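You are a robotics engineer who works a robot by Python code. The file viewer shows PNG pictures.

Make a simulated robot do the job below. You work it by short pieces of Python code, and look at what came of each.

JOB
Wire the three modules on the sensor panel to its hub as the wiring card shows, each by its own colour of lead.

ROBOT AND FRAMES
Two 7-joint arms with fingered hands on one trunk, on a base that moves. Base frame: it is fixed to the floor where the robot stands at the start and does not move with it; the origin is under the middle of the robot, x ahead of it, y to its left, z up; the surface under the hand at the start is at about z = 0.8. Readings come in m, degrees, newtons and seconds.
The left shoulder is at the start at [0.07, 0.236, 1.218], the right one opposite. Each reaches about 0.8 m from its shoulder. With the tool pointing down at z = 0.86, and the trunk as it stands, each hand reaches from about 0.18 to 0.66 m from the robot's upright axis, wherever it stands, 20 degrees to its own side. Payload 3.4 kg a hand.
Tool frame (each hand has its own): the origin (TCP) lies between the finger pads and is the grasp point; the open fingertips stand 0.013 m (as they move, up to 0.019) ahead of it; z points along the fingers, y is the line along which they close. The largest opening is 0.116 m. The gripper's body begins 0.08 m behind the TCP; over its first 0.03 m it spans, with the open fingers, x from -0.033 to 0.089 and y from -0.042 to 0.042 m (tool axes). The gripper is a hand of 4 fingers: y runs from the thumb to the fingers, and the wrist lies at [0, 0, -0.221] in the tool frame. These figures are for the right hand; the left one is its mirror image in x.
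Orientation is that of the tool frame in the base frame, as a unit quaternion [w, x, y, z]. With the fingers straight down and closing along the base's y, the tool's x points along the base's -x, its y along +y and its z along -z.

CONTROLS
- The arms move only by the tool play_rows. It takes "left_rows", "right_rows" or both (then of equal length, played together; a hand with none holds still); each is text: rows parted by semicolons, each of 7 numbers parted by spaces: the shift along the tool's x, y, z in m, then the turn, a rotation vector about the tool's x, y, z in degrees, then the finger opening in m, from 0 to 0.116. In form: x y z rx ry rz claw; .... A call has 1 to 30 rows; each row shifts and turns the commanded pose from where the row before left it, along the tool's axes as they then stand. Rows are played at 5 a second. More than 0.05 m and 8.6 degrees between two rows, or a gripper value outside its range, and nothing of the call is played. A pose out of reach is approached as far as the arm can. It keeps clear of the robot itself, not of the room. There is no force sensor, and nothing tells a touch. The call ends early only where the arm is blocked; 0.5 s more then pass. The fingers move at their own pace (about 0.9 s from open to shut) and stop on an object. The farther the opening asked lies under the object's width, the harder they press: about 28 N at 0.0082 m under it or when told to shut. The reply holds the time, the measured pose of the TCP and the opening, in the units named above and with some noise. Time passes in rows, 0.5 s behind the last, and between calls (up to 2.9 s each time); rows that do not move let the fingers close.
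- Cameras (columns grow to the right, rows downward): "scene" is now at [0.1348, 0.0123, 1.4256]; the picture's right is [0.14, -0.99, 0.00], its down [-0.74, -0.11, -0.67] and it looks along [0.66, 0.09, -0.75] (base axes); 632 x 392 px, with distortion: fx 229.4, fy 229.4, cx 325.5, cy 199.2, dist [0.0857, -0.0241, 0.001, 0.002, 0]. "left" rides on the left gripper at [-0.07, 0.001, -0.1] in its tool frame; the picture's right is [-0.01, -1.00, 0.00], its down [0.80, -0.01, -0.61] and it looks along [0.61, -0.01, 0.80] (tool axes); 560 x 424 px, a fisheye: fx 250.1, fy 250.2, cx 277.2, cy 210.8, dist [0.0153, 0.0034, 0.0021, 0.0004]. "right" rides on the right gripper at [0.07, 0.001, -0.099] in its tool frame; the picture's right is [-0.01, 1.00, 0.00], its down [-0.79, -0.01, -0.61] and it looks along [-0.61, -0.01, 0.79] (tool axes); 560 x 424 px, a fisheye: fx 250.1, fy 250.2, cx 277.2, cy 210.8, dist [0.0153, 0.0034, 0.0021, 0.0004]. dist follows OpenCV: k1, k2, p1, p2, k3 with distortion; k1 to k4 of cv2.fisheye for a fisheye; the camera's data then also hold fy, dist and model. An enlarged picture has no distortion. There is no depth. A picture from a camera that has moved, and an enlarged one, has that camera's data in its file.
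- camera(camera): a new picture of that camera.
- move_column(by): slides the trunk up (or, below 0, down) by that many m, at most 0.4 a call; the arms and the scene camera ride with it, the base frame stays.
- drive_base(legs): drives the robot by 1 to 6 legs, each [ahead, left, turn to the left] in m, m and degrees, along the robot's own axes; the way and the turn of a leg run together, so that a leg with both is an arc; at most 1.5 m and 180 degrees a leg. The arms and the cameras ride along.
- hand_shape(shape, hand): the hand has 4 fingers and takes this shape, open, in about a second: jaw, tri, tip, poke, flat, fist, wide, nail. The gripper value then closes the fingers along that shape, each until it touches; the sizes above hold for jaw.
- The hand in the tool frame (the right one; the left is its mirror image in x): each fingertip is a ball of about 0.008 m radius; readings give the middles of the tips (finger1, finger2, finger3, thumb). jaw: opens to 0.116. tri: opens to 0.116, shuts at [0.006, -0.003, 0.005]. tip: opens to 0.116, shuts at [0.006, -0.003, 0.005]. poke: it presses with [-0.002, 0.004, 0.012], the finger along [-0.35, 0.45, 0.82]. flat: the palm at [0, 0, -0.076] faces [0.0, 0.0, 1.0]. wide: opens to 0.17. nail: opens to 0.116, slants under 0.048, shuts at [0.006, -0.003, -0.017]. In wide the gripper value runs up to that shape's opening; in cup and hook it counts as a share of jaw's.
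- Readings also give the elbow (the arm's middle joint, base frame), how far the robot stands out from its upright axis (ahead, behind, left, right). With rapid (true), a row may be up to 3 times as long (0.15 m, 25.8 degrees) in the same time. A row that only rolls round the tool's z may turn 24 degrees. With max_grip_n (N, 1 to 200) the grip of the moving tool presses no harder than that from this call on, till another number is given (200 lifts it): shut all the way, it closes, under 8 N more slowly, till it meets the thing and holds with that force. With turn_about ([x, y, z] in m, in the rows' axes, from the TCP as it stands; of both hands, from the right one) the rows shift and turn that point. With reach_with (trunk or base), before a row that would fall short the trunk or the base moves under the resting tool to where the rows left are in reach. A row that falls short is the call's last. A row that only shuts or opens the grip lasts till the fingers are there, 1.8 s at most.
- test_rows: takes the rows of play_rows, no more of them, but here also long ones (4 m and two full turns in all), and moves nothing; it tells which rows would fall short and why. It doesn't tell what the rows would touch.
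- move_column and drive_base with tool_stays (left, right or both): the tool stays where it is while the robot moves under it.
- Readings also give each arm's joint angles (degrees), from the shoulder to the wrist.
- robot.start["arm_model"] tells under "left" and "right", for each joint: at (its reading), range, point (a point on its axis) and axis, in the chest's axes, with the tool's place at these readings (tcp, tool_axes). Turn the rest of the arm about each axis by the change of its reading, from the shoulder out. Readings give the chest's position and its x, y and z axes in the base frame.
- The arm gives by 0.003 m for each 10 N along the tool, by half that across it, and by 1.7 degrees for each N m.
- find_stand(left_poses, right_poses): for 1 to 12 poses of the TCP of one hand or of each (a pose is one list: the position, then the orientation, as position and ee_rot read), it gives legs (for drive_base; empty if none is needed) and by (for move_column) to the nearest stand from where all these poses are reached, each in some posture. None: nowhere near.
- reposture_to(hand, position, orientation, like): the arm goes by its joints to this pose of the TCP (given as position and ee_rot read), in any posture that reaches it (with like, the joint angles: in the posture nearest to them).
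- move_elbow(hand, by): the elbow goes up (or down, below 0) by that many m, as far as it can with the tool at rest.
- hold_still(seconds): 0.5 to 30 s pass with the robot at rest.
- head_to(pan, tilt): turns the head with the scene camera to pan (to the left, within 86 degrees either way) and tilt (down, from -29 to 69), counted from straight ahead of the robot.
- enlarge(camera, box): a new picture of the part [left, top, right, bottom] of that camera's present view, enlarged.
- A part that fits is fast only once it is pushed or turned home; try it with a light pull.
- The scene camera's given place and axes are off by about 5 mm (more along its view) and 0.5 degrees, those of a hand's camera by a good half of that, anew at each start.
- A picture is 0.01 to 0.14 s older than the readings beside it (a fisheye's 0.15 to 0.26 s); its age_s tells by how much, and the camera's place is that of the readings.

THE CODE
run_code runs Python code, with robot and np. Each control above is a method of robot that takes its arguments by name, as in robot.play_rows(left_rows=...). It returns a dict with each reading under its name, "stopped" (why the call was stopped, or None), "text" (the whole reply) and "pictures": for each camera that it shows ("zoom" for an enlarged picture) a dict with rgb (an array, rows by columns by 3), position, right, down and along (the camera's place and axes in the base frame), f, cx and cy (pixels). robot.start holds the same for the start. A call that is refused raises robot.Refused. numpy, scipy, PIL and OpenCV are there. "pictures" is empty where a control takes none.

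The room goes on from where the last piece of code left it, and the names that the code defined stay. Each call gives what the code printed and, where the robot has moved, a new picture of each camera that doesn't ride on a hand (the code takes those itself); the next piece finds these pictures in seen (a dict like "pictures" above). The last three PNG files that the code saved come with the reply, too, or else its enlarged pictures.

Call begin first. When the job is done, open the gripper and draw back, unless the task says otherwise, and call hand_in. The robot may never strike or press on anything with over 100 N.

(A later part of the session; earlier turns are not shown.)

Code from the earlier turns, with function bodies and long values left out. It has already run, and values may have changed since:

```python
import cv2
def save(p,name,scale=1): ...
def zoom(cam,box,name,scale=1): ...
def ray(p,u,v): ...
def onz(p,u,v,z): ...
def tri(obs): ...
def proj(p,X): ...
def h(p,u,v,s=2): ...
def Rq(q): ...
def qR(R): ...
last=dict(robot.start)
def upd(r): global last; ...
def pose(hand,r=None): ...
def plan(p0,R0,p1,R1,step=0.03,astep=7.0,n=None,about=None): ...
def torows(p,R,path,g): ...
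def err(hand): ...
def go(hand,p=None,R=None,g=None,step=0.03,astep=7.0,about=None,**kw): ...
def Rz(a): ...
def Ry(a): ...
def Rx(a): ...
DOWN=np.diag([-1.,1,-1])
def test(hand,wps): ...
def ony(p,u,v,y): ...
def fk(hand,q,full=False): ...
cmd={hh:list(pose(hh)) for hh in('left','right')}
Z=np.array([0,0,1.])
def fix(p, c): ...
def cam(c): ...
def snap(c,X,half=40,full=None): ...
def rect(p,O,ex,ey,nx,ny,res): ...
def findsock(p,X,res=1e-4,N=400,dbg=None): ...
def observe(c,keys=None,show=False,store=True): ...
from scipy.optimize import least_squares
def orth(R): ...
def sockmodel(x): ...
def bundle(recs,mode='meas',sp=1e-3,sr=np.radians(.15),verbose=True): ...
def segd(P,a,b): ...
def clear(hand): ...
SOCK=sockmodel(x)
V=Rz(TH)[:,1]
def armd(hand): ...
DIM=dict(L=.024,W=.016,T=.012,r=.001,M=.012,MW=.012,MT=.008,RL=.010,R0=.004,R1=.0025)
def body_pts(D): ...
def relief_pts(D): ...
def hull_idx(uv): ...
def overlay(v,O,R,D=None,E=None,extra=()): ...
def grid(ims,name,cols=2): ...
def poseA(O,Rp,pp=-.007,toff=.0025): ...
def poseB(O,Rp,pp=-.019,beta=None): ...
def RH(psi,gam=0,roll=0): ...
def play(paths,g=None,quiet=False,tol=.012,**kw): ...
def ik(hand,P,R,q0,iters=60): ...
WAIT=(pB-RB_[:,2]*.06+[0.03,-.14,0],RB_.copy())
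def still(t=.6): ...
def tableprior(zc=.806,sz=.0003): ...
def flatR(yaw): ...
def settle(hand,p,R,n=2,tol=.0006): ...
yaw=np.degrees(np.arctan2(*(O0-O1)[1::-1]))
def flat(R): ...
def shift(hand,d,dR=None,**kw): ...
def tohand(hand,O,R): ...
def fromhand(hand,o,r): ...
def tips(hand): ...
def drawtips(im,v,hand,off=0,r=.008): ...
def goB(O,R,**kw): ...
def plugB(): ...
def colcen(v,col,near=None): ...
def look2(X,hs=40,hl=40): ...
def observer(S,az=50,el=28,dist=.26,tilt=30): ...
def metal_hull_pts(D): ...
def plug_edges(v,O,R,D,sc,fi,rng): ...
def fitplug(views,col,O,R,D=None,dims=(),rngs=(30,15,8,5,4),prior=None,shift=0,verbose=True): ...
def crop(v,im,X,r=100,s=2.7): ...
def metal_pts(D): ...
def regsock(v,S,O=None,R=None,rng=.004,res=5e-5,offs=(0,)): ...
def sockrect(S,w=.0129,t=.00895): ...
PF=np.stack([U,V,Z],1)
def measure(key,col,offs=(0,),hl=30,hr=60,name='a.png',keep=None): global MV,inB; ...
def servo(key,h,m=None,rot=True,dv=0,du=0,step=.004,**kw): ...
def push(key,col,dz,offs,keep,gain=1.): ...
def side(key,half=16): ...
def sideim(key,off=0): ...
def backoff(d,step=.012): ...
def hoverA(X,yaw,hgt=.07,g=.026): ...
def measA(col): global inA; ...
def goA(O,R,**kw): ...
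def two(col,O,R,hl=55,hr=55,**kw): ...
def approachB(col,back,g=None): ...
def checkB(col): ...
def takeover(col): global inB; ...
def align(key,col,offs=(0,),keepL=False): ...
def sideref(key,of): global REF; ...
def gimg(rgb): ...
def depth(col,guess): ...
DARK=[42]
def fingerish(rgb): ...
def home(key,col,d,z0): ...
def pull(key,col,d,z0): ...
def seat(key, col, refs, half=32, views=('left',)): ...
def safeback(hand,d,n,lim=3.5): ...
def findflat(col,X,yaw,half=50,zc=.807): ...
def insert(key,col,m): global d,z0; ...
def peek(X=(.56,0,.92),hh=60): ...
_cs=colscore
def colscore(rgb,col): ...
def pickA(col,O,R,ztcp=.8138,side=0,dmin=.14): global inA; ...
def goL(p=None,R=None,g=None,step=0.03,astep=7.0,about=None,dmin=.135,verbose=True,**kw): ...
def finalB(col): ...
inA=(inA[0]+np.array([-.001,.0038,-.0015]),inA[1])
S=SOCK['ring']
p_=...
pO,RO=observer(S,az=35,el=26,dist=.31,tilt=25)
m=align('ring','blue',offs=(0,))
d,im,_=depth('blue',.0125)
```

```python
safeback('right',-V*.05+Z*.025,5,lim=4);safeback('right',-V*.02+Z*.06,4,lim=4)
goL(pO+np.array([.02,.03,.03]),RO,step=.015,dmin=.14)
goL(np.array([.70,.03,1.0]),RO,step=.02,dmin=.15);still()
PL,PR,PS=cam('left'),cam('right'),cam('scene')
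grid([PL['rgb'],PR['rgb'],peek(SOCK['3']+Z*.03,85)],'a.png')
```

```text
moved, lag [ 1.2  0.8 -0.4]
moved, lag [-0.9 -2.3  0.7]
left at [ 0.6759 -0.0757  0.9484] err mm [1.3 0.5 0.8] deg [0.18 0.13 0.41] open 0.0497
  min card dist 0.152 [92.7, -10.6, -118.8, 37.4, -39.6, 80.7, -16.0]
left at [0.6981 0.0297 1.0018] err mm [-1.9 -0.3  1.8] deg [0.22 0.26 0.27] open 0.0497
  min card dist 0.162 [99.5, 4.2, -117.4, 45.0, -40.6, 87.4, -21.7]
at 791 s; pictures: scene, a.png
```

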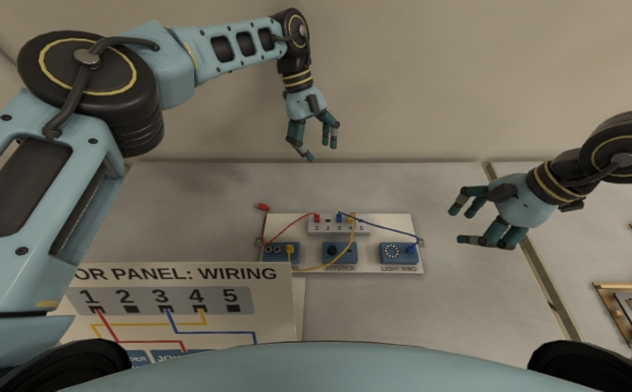

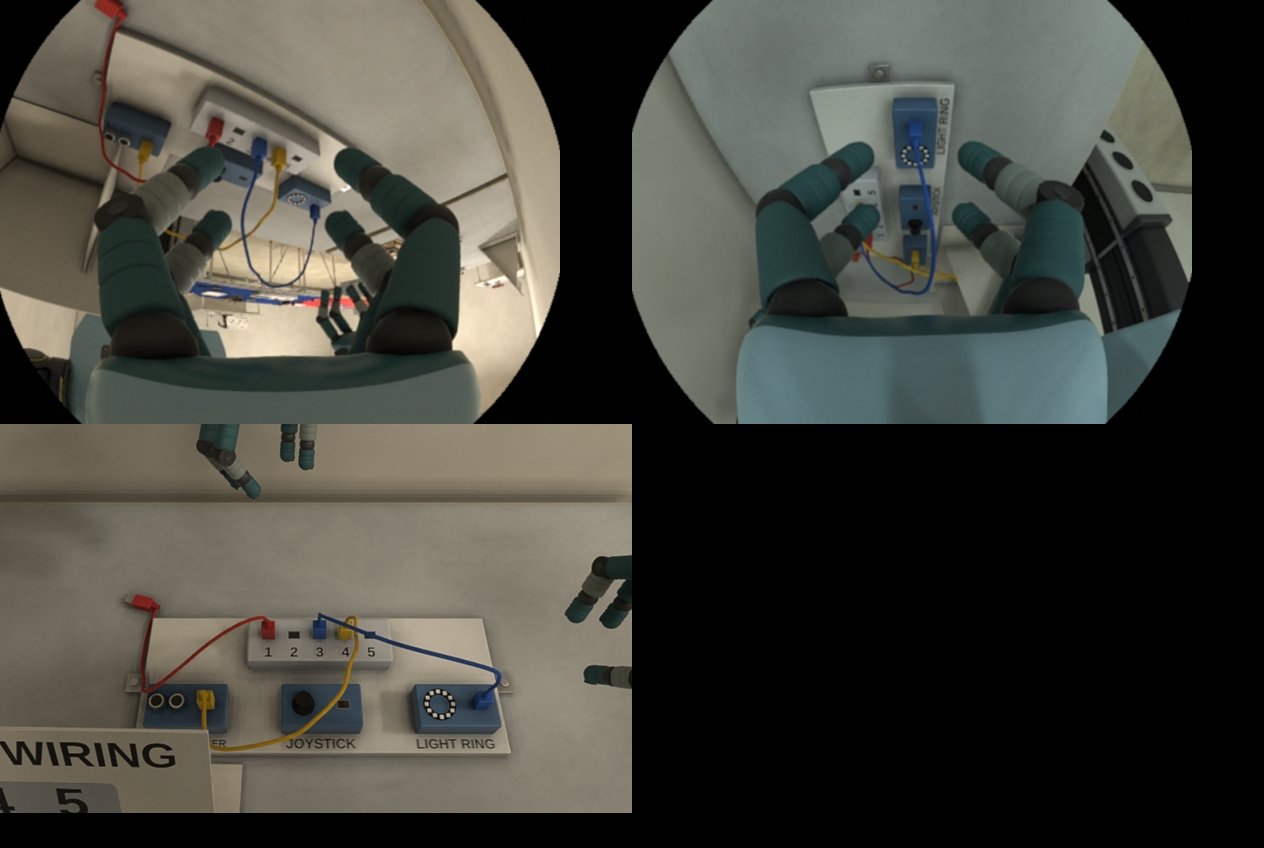

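```python
from scipy.interpolate import BSpline
from scipy.ndimage import distance_transform_edt
def zbox(c,box): return fix(robot.enlarge(camera=c,box=box)['pictures']['zoom'],c)
CV=[zbox('left',[70,0,370,300]),zbox('right',[190,110,390,310]),zbox('scene',[245,170,435,310])]
def cmask(v,col):
    f=cv2.GaussianBlur(v['rgb'].astype(np.float32),(0,0),.7)
    if col=='blue':
        s=(f[...,2]-f[...,1])/(f[...,2]+10);return s>.27
    return _cs(v['rgb'],col)>.55
ims=[]
for v in CV:
    im=v['rgb'].copy()
    ims.append(im)
grid(ims,'a.png');print([i.shape for i in ims])
```

```text
[(560, 560, 3), (560, 560, 3), (389, 632, 3)]
at 791 s; pictures: a.png
```

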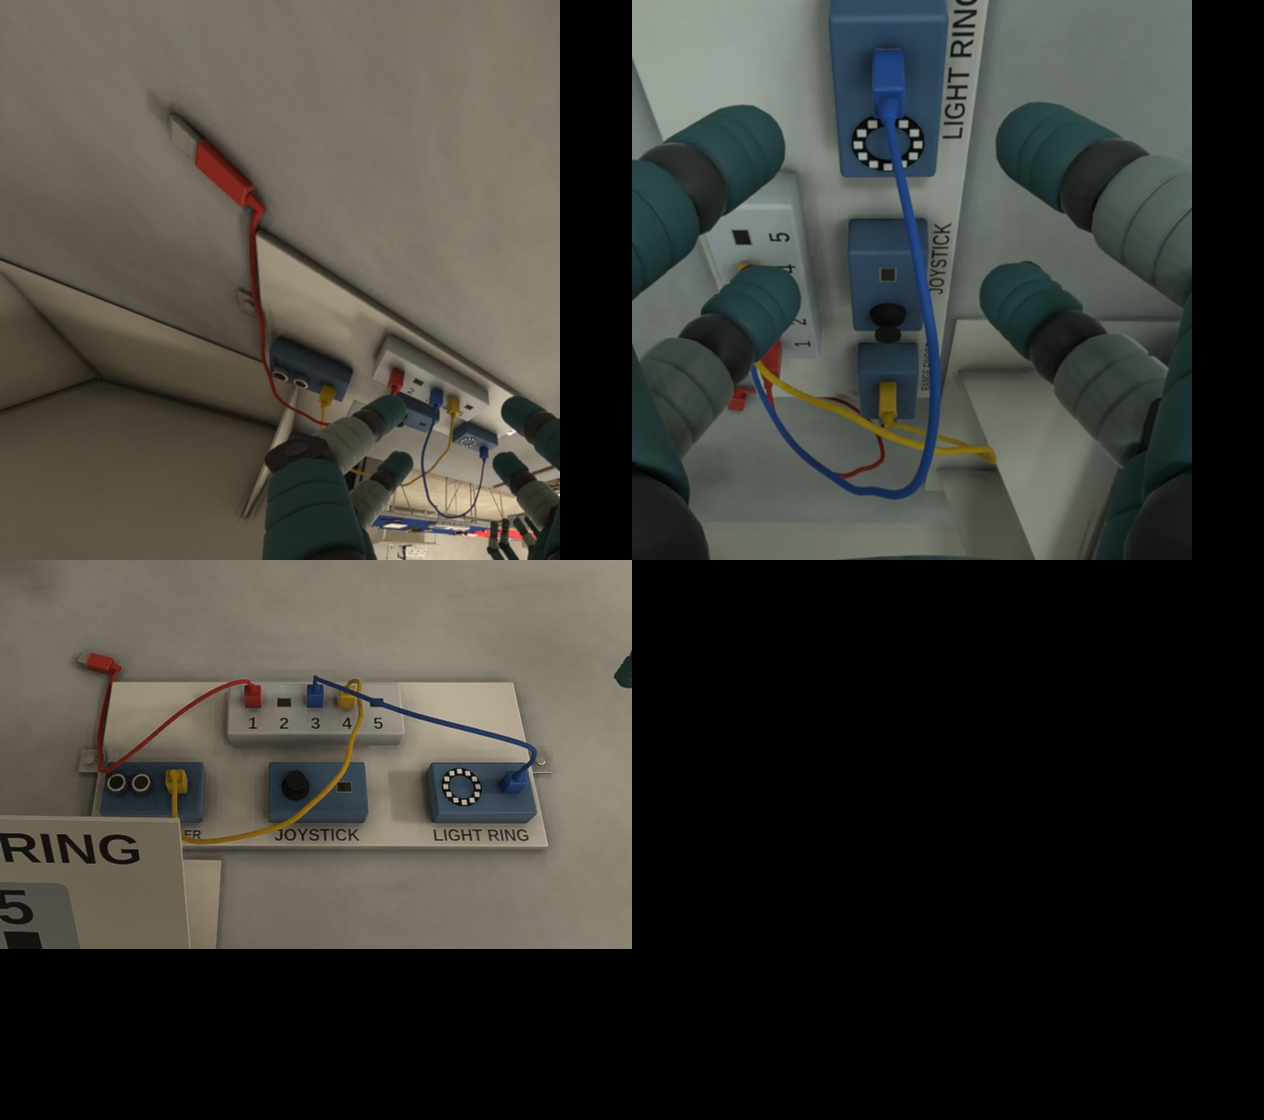

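```python
from scipy.interpolate import CubicSpline
PTS={'yellow':[[(453,420),(452,440),(445,458),(430,472),(405,485),(375,480),(352,472),(324,410)],
 [(128,365),(168,395),(208,412),(248,435),(288,447),(328,452),(361,457),(353,447),(298,435),(256,425)],
 [(357,122),(360,150),(352,185),(343,213),(320,240),(290,261),(250,275),(205,282),(183,278),(175,260)]],
 'blue':[[(435,410),(428,435),(423,470),(427,500),(445,517),(465,513),(480,495),(484,465)],
 [(122,370),(135,410),(165,447),(205,475),(240,490),(265,495),(285,485),(298,450),(303,380),(298,320),(285,260),(272,200),(258,130)],
 [(317,118),(345,128),(400,152),(460,170),(510,182),(533,190),(530,205)]]}
def fitcable(col,a,b,bulge):
    A=SOCK[a]+Z*.0354;B=SOCK[b]+Z*.0354;n=9;t=np.linspace(0,1,n);T=np.linspace(0,1,300)
    P0=A+(B-A)*((1-np.cos(np.pi*t))/2)[:,None]+np.sin(np.pi*t)[:,None]*bulge
    def cur(x): return CubicSpline(t,np.vstack([A,x.reshape(-1,3),B]))(T)
    def f(x):
        C=cur(x);r=[]
        for v,pts in zip(CV,PTS[col]):
            uv=proj(v,C);p=np.array(pts,float);dd=np.linalg.norm(uv[None]-p[:,None],axis=2).min(1);r.append(np.sqrt(dd**2+1))
        P=np.vstack([A,x.reshape(-1,3),B]);L=np.linalg.norm(np.diff(P,axis=0),axis=1)
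        r.append(np.diff(P,2,axis=0).ravel()*120);r.append((L-L.mean())*500);return np.concatenate(r)
    s=least_squares(f,P0[1:-1].ravel(),x_scale=.01,max_nfev=200);C=cur(s.x)
    print(col,'len %.3f'%np.linalg.norm(np.diff(C,axis=0),axis=1).sum(),'res',s.fun[:28].mean().round(1));print(((C[::25]-SOCK['joy'])@PF*1000).round());return C
CY=fitcable('yellow','4','rf',np.array([-.07,0,.07]));CB=fitcable('blue','3','ring',np.array([-.03,0,.11]))
ims=[]
for v in CV:
    im=v['rgb'].copy()
    for C in(CY,CB): cv2.polylines(im,[proj(v,C).astype(np.int32)],False,(255,0,255),1)
    ims.append(im)
grid(ims,'a.png')
```

```text
yellow len 0.372 res 1.9
[[ 85.  -6.  35.]
 [ 75. -11.  64.]
 [ 55. -12.  84.]
 [ 29.  -9.  97.]
 [  2.  -3. 105.]
 [-26.   8. 104.]
 [-50.  28.  98.]
 [-64.  56.  96.]
 [-73.  87.  87.]
 [-72. 115.  72.]
 [-55. 137.  62.]
 [-27. 149.  52.]]
blue len 0.366 res 1.4
[[  85.   24.   35.]
 [  78.   29.   66.]
 [  63.   25.   91.]
 [  44.   14.  112.]
 [  25.   -3.  129.]
 [   7.  -24.  143.]
 [  -8.  -49.  151.]
 [ -14.  -78.  149.]
 [ -15. -106.  137.]
 [ -13. -128.  119.]
 [  -7. -145.   94.]
 [  -2. -154.   65.]]
at 791 s; pictures: a.png
```

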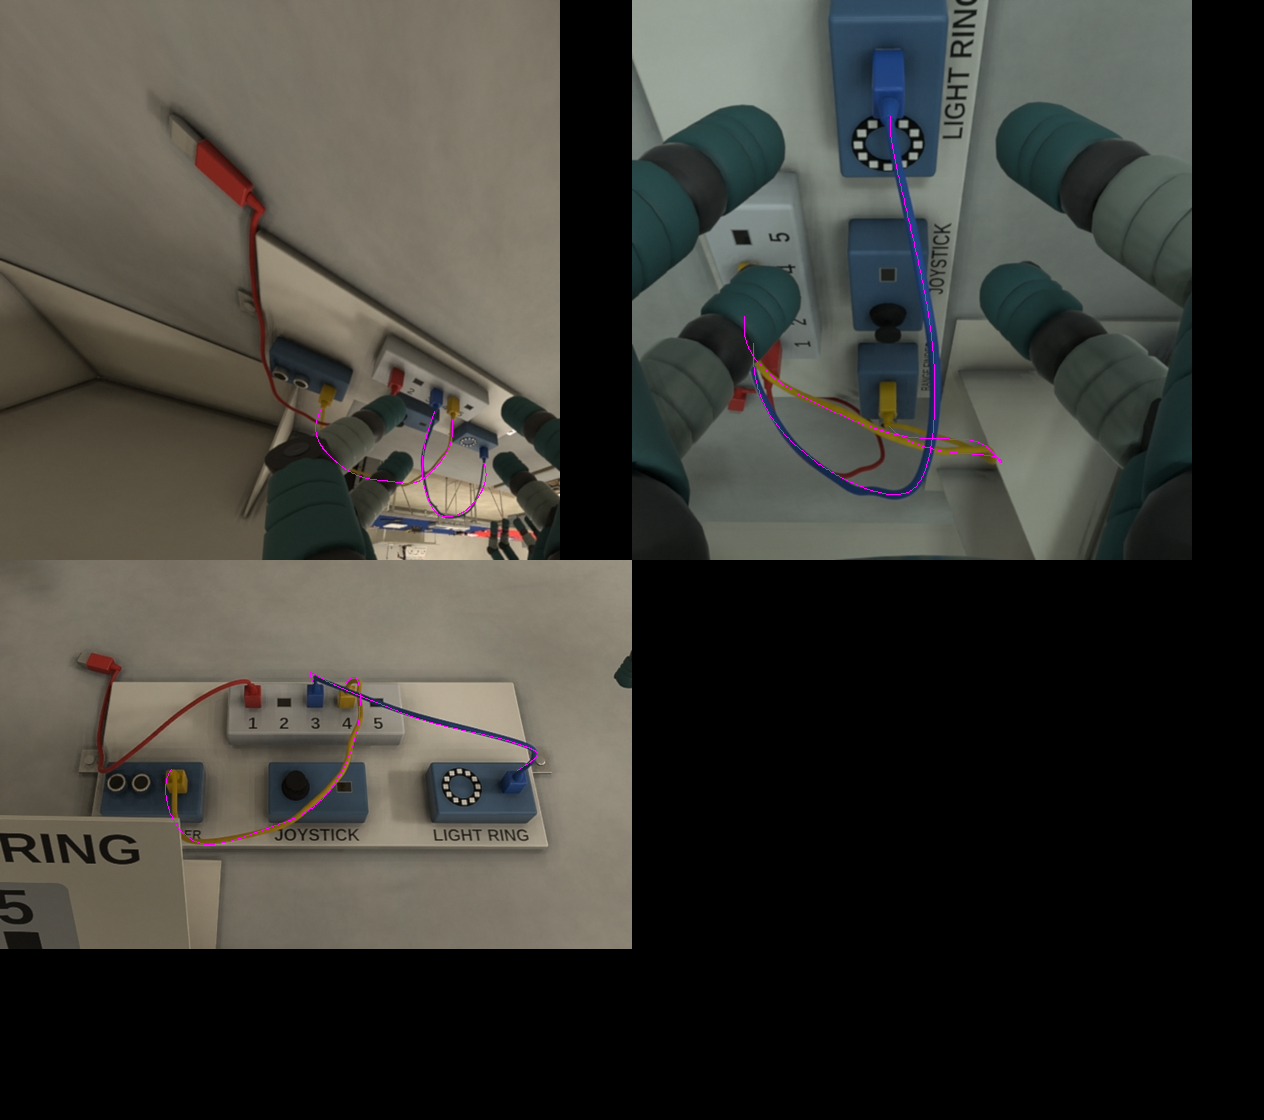

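```python
J=SOCK['joy']
vr=snap('right',J+V*.04+Z*.01,30);vsn=snap('scene',J+V*.04+Z*.01,20)
goL(np.array([.70,.10,.98]),observer(J,az=32,el=28,dist=.33,tilt=24)[1],step=.02,dmin=.15)
pJ,RJ=observer(J,az=32,el=28,dist=.35,tilt=24);goL(pJ,RJ,step=.015,dmin=.15);still()
vl=snap('left',J+V*.03+Z*.01,40)
grid([vl['rgb'],vr['rgb'],vsn['rgb'],cam('left')['rgb']],'a.png');print(pJ)
```

```text
left at [0.6976 0.1013 0.9796] err mm [-2.4  1.3 -0.4] deg [-0.06  0.18  0.62] open 0.0497
  min card dist 0.168 [100.2, 11.8, -122.2, 48.7, -40.5, 87.0, -30.6]
left at [0.6621 0.0563 0.944 ] err mm [-3.8  1.2 -0.2] deg [0.04 0.21 0.59] open 0.0497
  min card dist 0.168 [100.0, 13.0, -122.6, 62.7, -42.2, 76.6, -22.5]
[0.6659 0.0551 0.9442]
at 794 s; pictures: scene, a.png
```

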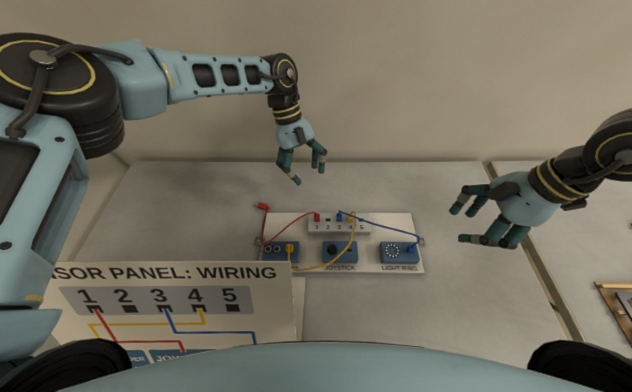

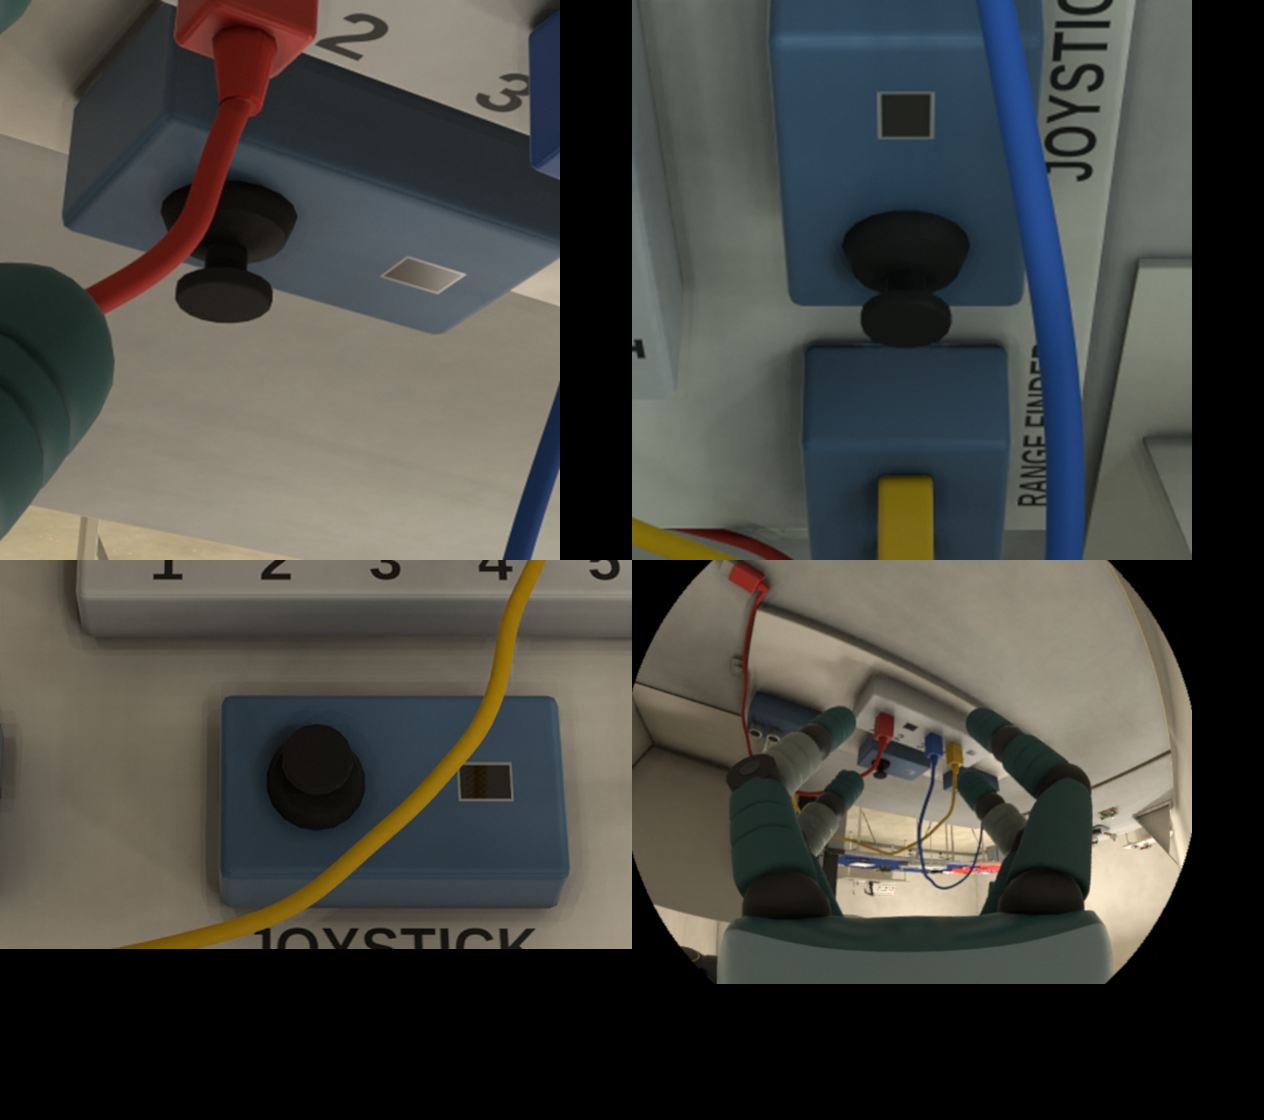

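```python
vv=[]
for v,pt in ((vl,(423,275)),(vr,(274,116)),(vsn,(486,221))):
    o=onz(v,*pt,J[2])-J;print('off',(o@PF*1000).round(1));vv.append(dict(v,position=v['position']-o))
pts=[(223,302),(274,321),(315,197)]
s=least_squares(lambda X:np.concatenate([proj(v,X)[0]-p for v,p in zip(vv,pts)]),J+V*.046+Z*.025);CAP=s.x
print((CAP-J)@PF*1000,s.fun.round(1),'dia',96/vl['f']*np.linalg.norm(CAP-vl['position'])*1000)
go('right',*WAIT,g=.036)
v=snap('left',np.array([.625,.19,.807]),45);c=onz(v,*colcen(v,'red'),.809);print(c)
goL(np.array([.68,.14,.97]),Rz(40)@DOWN,g=.026,step=.02,dmin=.15)
hoverA([.625,.2,.807],70,hgt=.09)
O,R,im=findflat('red',[.625,.19,.807],70);clear('left')
grid([v['rgb'],im,cam('left')['rgb']],'a.png')
```

```text
off [1.1 0.2 0. ]
off [1.  0.2 0. ]
off [-2.6 -3.   0. ]
[-0.098  44.0812 17.7784] [-0.6 -2.7  0.5  3.   3.7  0.3] dia 17.855625885320013
right at [ 0.6836 -0.1751  1.0936] err mm [3.1 1.2 3. ] deg [ 0.1  -0.13 -0.08] open 0.0356
[0.6253 0.1937 0.809 ]
left at [0.6772 0.1395 0.9723] err mm [-2.8 -0.5  2.3] deg [-0.08  0.22  0.6 ] open 0.0258
  min card dist 0.175 [113.4, 24.8, -126.7, 85.9, -65.0, 67.2, -7.8]
left at [0.6273 0.2099 0.9059] err mm [-1.8 -1.4  1.4] deg [0.19 0.13 0.21] open 0.0258
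  min card dist 0.177 [105.6, 43.0, -124.9, 99.3, -81.9, 64.8, 23.9]
fit: edges [98] res med 0.32, 90% 0.60 px 
plug [0.6252 0.2073 0.8071] yaw 81.1 tilt [-0.0029 -0.0076]
left card dist: upper 0.177 fore 0.185 hand 0.218 elbow [0.405 0.378 1.256] q [105.6, 43.0, -124.9, 99.3, -81.9, 64.8, 23.9]
at 804 s; pictures: scene, a.png
```

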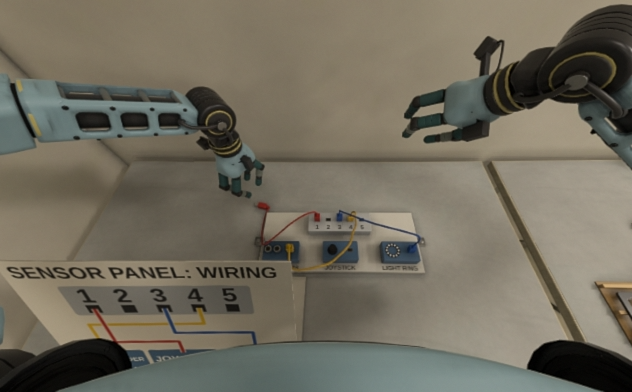

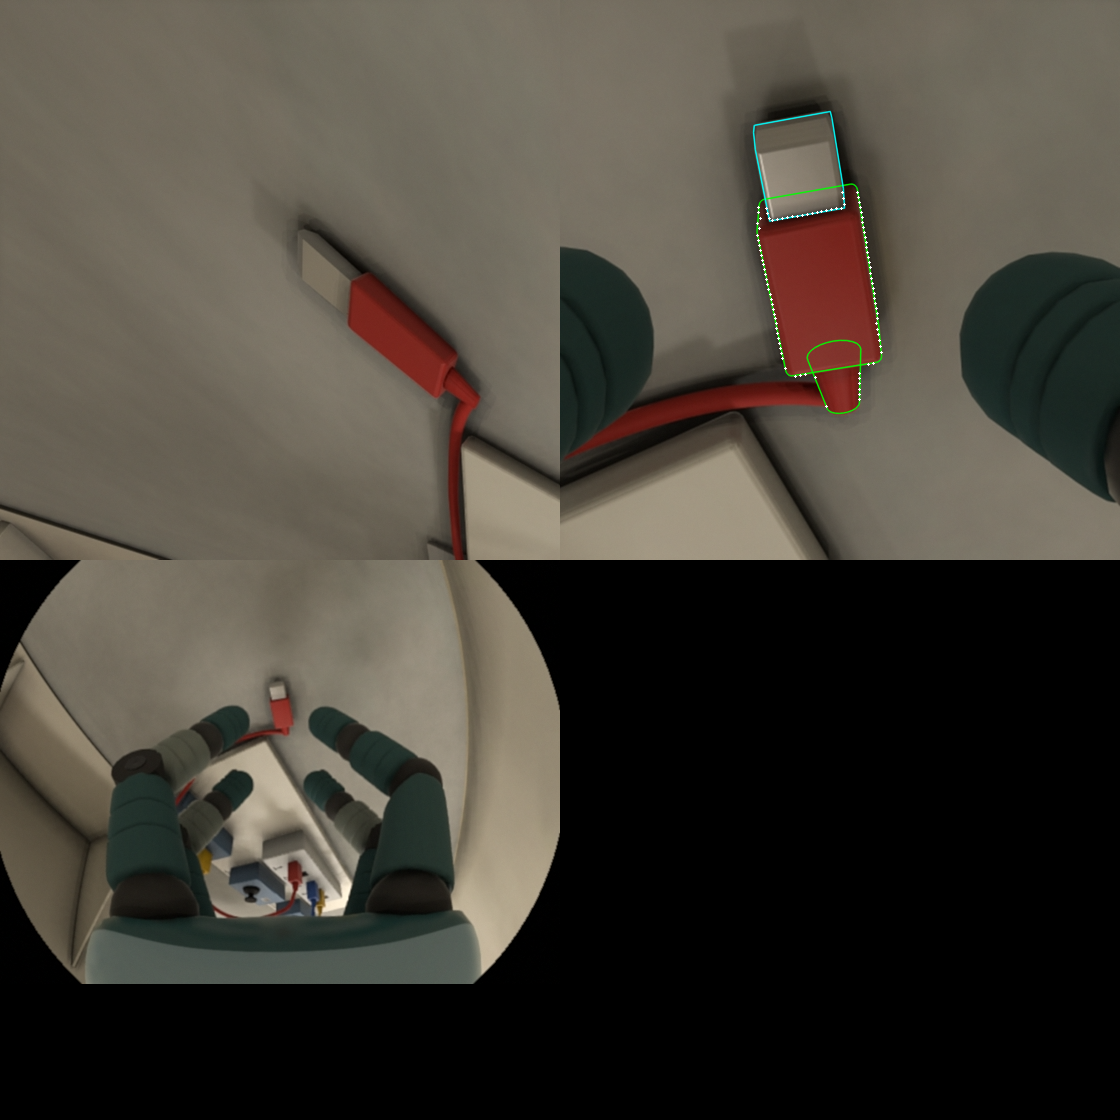

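```python
pickA('red',O,R,dmin=.145)
```

```text
left at [0.6239 0.2181 0.8297] err mm [-3.2 -1.  -2.1] deg [ 0.24 -0.1   0.33] open 0.0258
  min card dist 0.147 [95.0, 41.2, -125.5, 94.2, -88.5, 57.6, 35.4]
left settled [ 0.1  1.6 -0.6] [ 0.16 -0.01 -0.4 ]
left card dist: upper 0.148 fore 0.149 hand 0.206 elbow [0.414 0.372 1.214] q [95.0, 40.9, -125.1, 93.1, -87.7, 58.1, 33.9]
fit: edges [112] res med 0.40, 90% 0.93 px 
plug [0.626  0.2061 0.8073] yaw 81.2 tilt [-0.0029 -0.0015]
left at [0.6289 0.2166 0.8163] err mm [-2.7 -0.2  0.6] deg [ 0.32 -0.03  0.26] open 0.0258
off [ 1.0052 -1.4799  2.4   ]
left card dist: upper 0.141 fore 0.144 hand 0.205 elbow [0.42  0.366 1.205] q [92.6, 39.2, -125.1, 90.8, -88.3, 56.6, 34.4]
left at [0.6288 0.2165 0.8162] err mm [-2.8 -0.3  0.5] deg [0.41 0.05 0.42] open 0.0045
[[-0.019, 0.0059, 0.0028], [0.0192, 0.0142, 0.004], [0.019, -0.012, 0.0039], [-0.0182, -0.0052, 0.0031]]
left at [0.6279 0.2172 0.8413] err mm [-3.7  0.4  0.6] deg [ 0.16 -0.01  0.26] open 0.0045
fit: edges [136] res med 0.28, 90% 0.67 px 
inA [0.0103 0.0012 0.009 ] [[-0.9998 -0.0087  0.0175]
 [-0.0087  1.     -0.0009]
 [-0.0175 -0.0011 -0.9998]]
at 816 s; pictures: scene, a.png
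```

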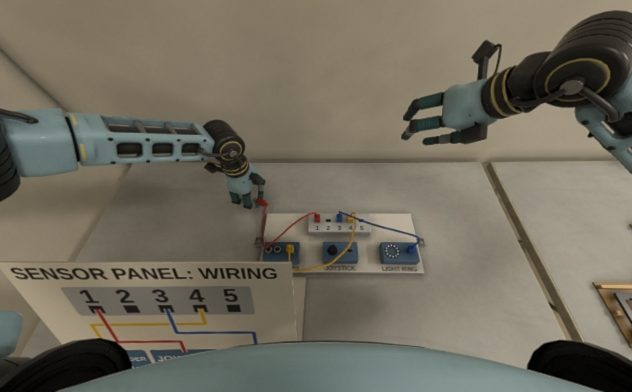

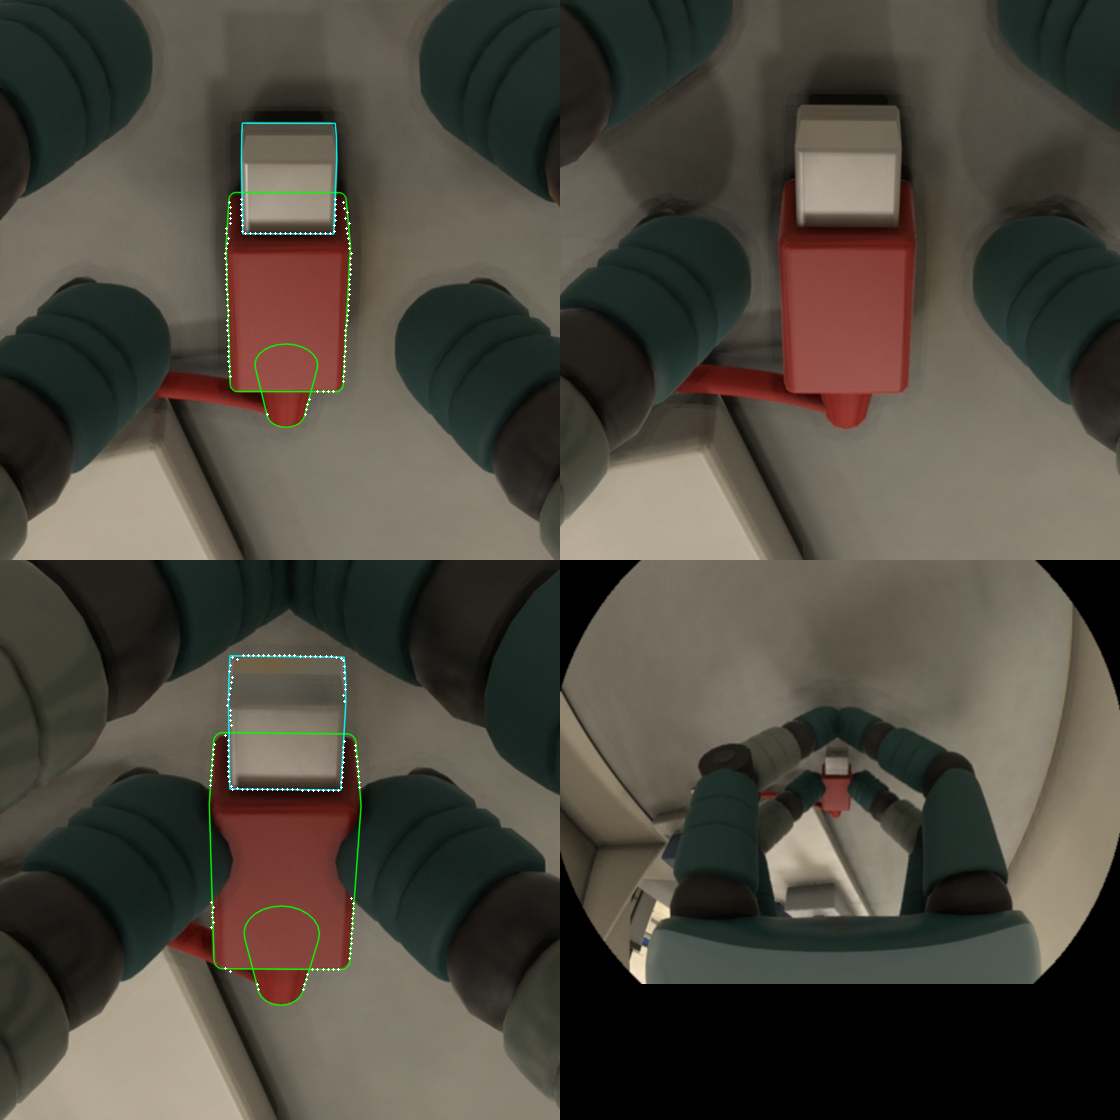

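```python
shift('left',[0,0,-.025],step=.006);still(.4)
go('left',g=.027);still(.5)
O,R=fromhand('left',*inA);yaw=np.degrees(np.arctan2(R[1,0],R[0,0]))
O,R,im=findflat('red',O-R[:,0]*.012,yaw,half=60)
p_,R_=poseA(O,flat(R));p_[2]=.8135;print('off before',(pose('left')[0]-p_)*1000)
shift('left',(p_-pose('left')[0]),step=.002);still()
O,R,im2=findflat('red',O-R[:,0]*.012,yaw,half=60);print(tohand('left',O,R)[0],pose('left')[0])
grid([im,im2],'a.png')
```

```text
left at [0.6287 0.2178 0.8155] err mm [-2.9  1.  -0.2] deg [0.09 0.07 0.26] open 0.0045
Traceback (most recent call last):
  File "code123", line 1, in <module>
    shift('left',[0,0,-.025],step=.006);still(.4)
                                        ~~~~~^^^^
  File "code28", line 5, in still
    def still(t=.6): return upd(robot.hold_still(seconds=t))
                                ~~~~~~~~~~~~~~~~^^^^^^^^^^^
Refused: 0.4 is not a number from 0.5 to 30
at 817 s; pictures: scene
```

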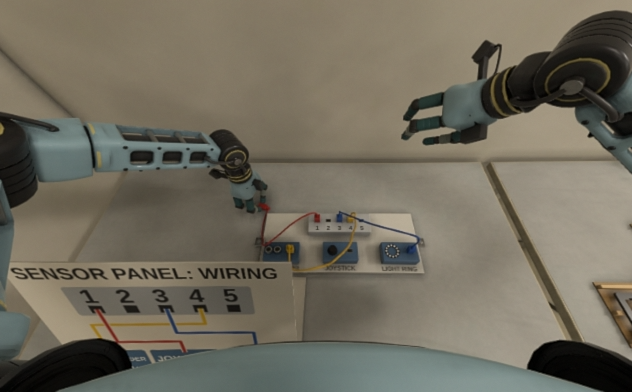

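```python
go('left',g=.027);still(.5)
O,R=fromhand('left',*inA);yaw=np.degrees(np.arctan2(R[1,0],R[0,0]))
O,R,im=findflat('red',O-R[:,0]*.012,yaw,half=60)
p_,R_=poseA(O,flat(R));p_[2]=.8135;print('off before',(pose('left')[0]-p_)*1000)
shift('left',(p_-pose('left')[0]),step=.002);still()
O,R,im2=findflat('red',O-R[:,0]*.012,yaw,half=60);print(tohand('left',O,R)[0],pose('left')[0])
grid([im,im2],'a.png')
```

```text
left at [0.628  0.2175 0.8149] err mm [-3.6  0.7 -0.8] deg [0.25 0.06 0.42] open 0.0256
fit: edges [126] res med 0.18, 90% 0.86 px 
plug [0.6277 0.2094 0.8069] yaw 80.5 tilt [0.0035 0.0009]
off before [-1.7652 -3.7255  1.3   ]
left at [0.6294 0.2213 0.8136] err mm [-4.   0.8 -0.8] deg [0.34 0.14 0.42] open 0.0259
fit: edges [122] res med 0.37, 90% 1.14 px 
plug [0.627  0.2082 0.8072] yaw 80.6 tilt [-0.0035 -0.001 ]
[0.0134 0.0004 0.0063] [0.6294 0.2214 0.8136]
at 820 s; pictures: scene, a.png
```

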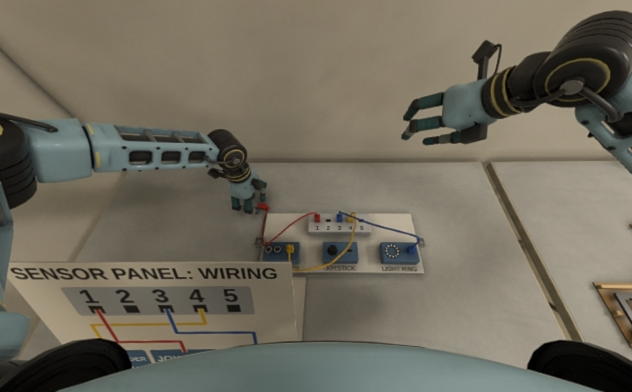

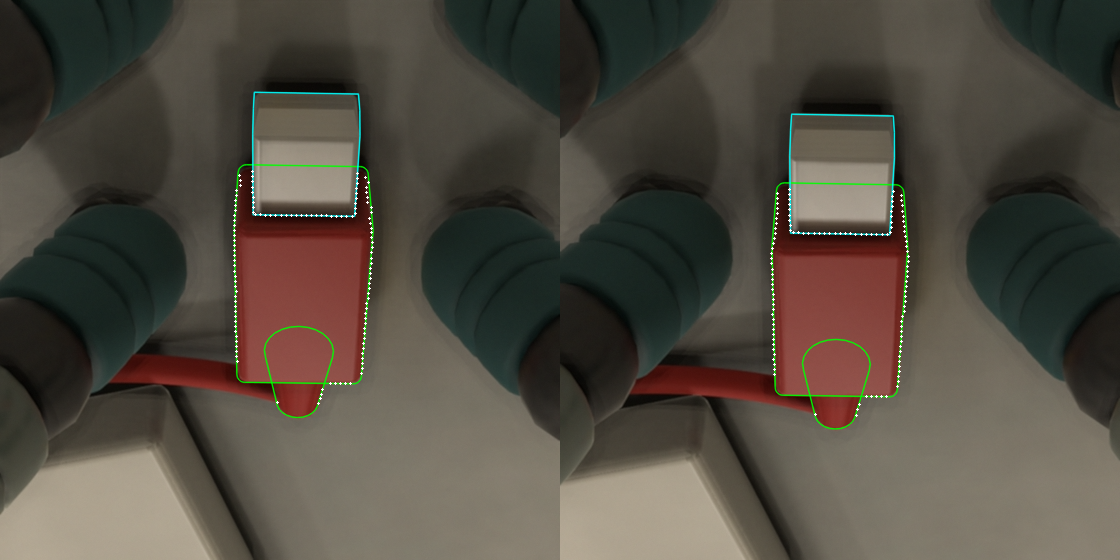

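```python
go('left',g=.002,max_grip_n=15);print(last['left_fingertips'])
still();inA=tohand('left',O,R)
shift('left',[0,0,.025],step=.008);still()
im=measA('red');print(last['left_fingertips']);grid([im,cam('left')['rgb']],'a.png')
```

```text
left at [0.6294 0.2214 0.8136] err mm [-4.   0.9 -0.8] deg [0.34 0.14 0.42] open 0.0054
[[-0.0189, 0.0054, 0.0029], [0.0192, 0.011, 0.003], [0.019, -0.015, 0.0044], [-0.018, -0.0055, 0.0034]]
left at [0.6306 0.2223 0.838 ] err mm [-2.8  1.8 -1.4] deg [ 0.32 -0.03  0.42] open 0.0052
fit: edges [116] res med 0.20, 90% 0.66 px 
inA [ 0.014  -0.0011  0.0049] [[-0.9996 -0.0266  0.0055]
 [-0.0267  0.9993 -0.026 ]
 [-0.0048 -0.0261 -0.9996]]
[[-0.0189, 0.0054, 0.0029], [0.0192, 0.011, 0.003], [0.019, -0.015, 0.0044], [-0.018, -0.0055, 0.0034]]
at 825 s; pictures: scene, a.png
```

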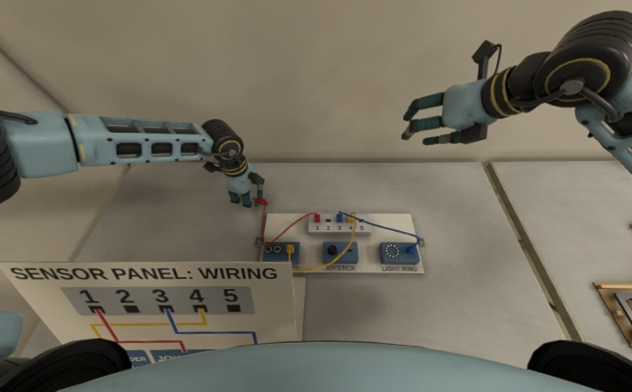

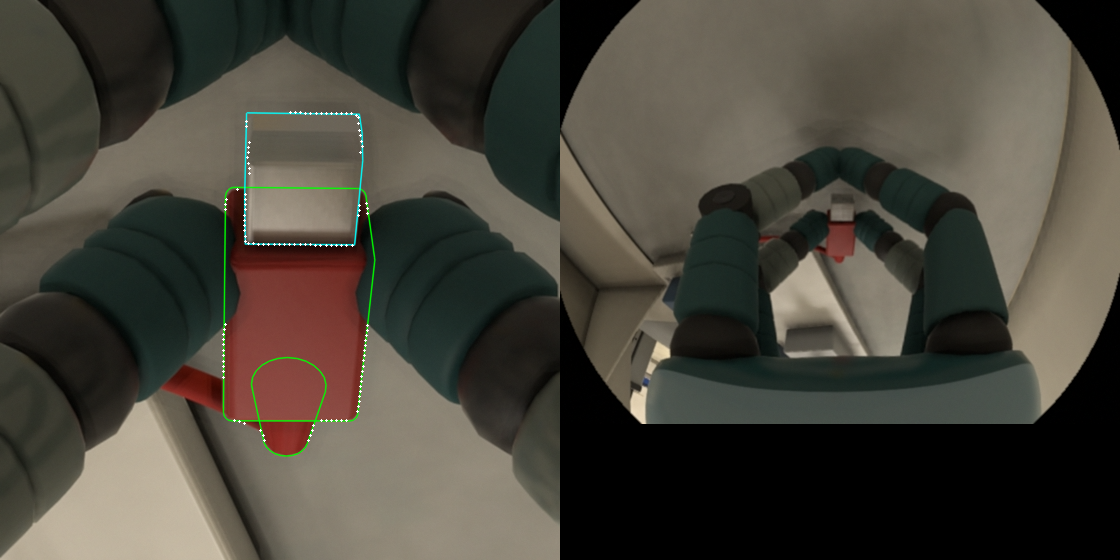

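```python
goA(np.array([.66,.18,.91]),Rz(60),step=.015)
goA(np.array([.70,.10,.96]),Rz(25),step=.015)
BETA=30;HO=(np.array([.71,.03,1.03]),RH(25,27,25));goA(*HO,step=.015)
if armd('left')<.16: upd(robot.move_elbow(hand='left',by=.08))
still();keepA=inA
def recentreA(col):
    global inA
    O,R=fromhand('left',*inA);v=snap('left',O-R[:,0]*.01,55);sc=colscore(v['rgb'],col)>.5
    uv=proj(v,O+body_pts(DIM)@R.T);k=np.zeros(sc.shape,np.uint8);cv2.fillConvexPoly(k,uv[hull_idx(uv)].astype(np.int32),1)
    c=cv2.matchTemplate(cv2.copyMakeBorder(sc.astype(np.float32),60,60,60,60,0),k.astype(np.float32),cv2.TM_CCORR);j,i=np.unravel_index(cv2.GaussianBlur(c,(0,0),3).argmax(),c.shape)
    dist=np.linalg.norm(O-v['position']);O=O+np.array(v['right'])*(i-60)*dist/v['f'];print('recentre px',i-60,j-60);inA=tohand('left',O,R)
recentreA('red');im=measA('red');clear('left')
grid([im,cam('left')['rgb'],cam('right')['rgb'],peek(np.array([.62,0,.95]),80)],'a.png')
```

```text
left at [0.662  0.1928 0.9143] err mm [-3.6 -0.1 -0.5] deg [0.39 0.14 0.64] open 0.0052
  min card dist 0.157 [100.5, 38.1, -118.8, 90.8, -81.8, 66.3, 13.7]
left at [0.7098 0.1073 0.9636] err mm [-2.2 -0.1 -1.2] deg [ 0.16 -0.03  0.77] open 0.0052
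  min card dist 0.172 [99.1, 21.3, -110.1, 74.2, -76.3, 75.1, -20.5]
left at [0.7176 0.041  1.0218] err mm [-1.8  1.  -2.4] deg [0.11 0.13 0.65] open 0.0052
  min card dist 0.138 [86.9, 43.1, -106.6, 84.1, -10.4, 39.2, -64.0]
recentre px -1 15
fit: edges [100] res med 0.11, 90% 0.52 px 
inA [ 0.0138 -0.002   0.0069] [[-0.9988 -0.0102  0.0471]
 [-0.0108  0.9999 -0.011 ]
 [-0.047  -0.0115 -0.9988]]
left card dist: upper 0.187 fore 0.209 hand 0.291 elbow [0.435 0.338 1.277] q [109.2, 30.8, -142.2, 84.2, 35.3, 43.5, -92.8]
at 842 s; pictures: scene, a.png
```

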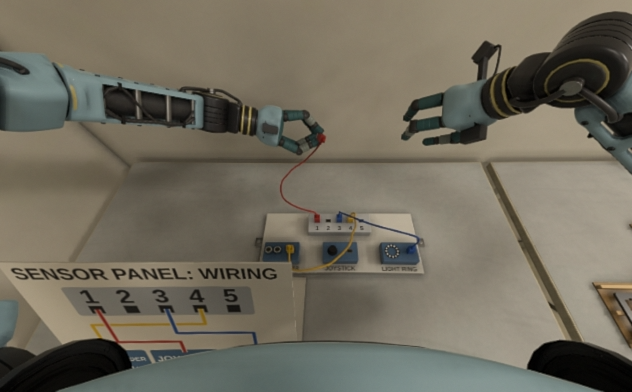

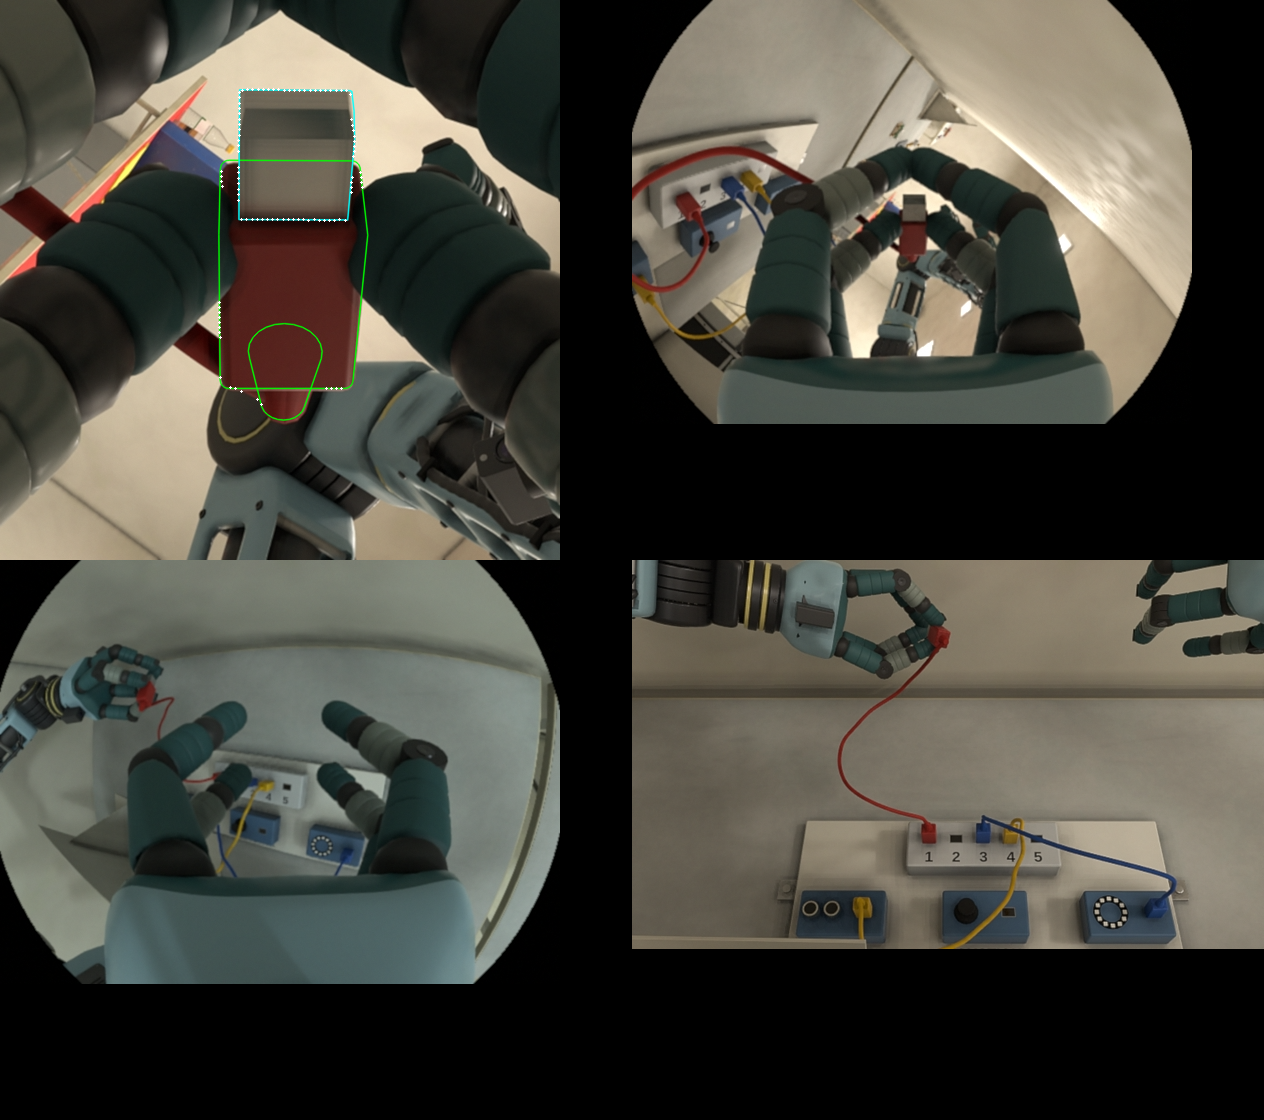

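```python
O,R=fromhand('left',*inA);pB,RB_=poseB(O,R);print(pB)
go('right',pB-RB_[:,2]*.07+[0,0,.01],RB_,g=.036,step=.02);still()
ims=approachB('red',.025)
grid(ims+[cam('right')['rgb'],snap('right',O-R[:,0]*.02,70)['rgb']],'a.png')
```

```text
[0.6766 0.0172 1.0309]
right at [ 0.6507 -0.016   1.0992] err mm [ 1.7 -0.8  2.8] deg [-0.19 -0.17 -0.21] open 0.0356
fit: edges [117, 47] res med 0.19, 90% 0.64 px shift [[-0.8, 0.6, -1.0], [0.8, -0.6, 1.0]]
pinch pt in B [0.0114 0.0021 0.0841]
right at [0.6653 0.0078 1.0499] err mm [ 0.5 -0.7  1.4] deg [ 0.27 -0.35 -0.3 ] open 0.0356
right settled [ 0.8 -0.9  0.7] [-0.04 -0.25  0.5 ]
at 848 s; pictures: scene, a.png
```

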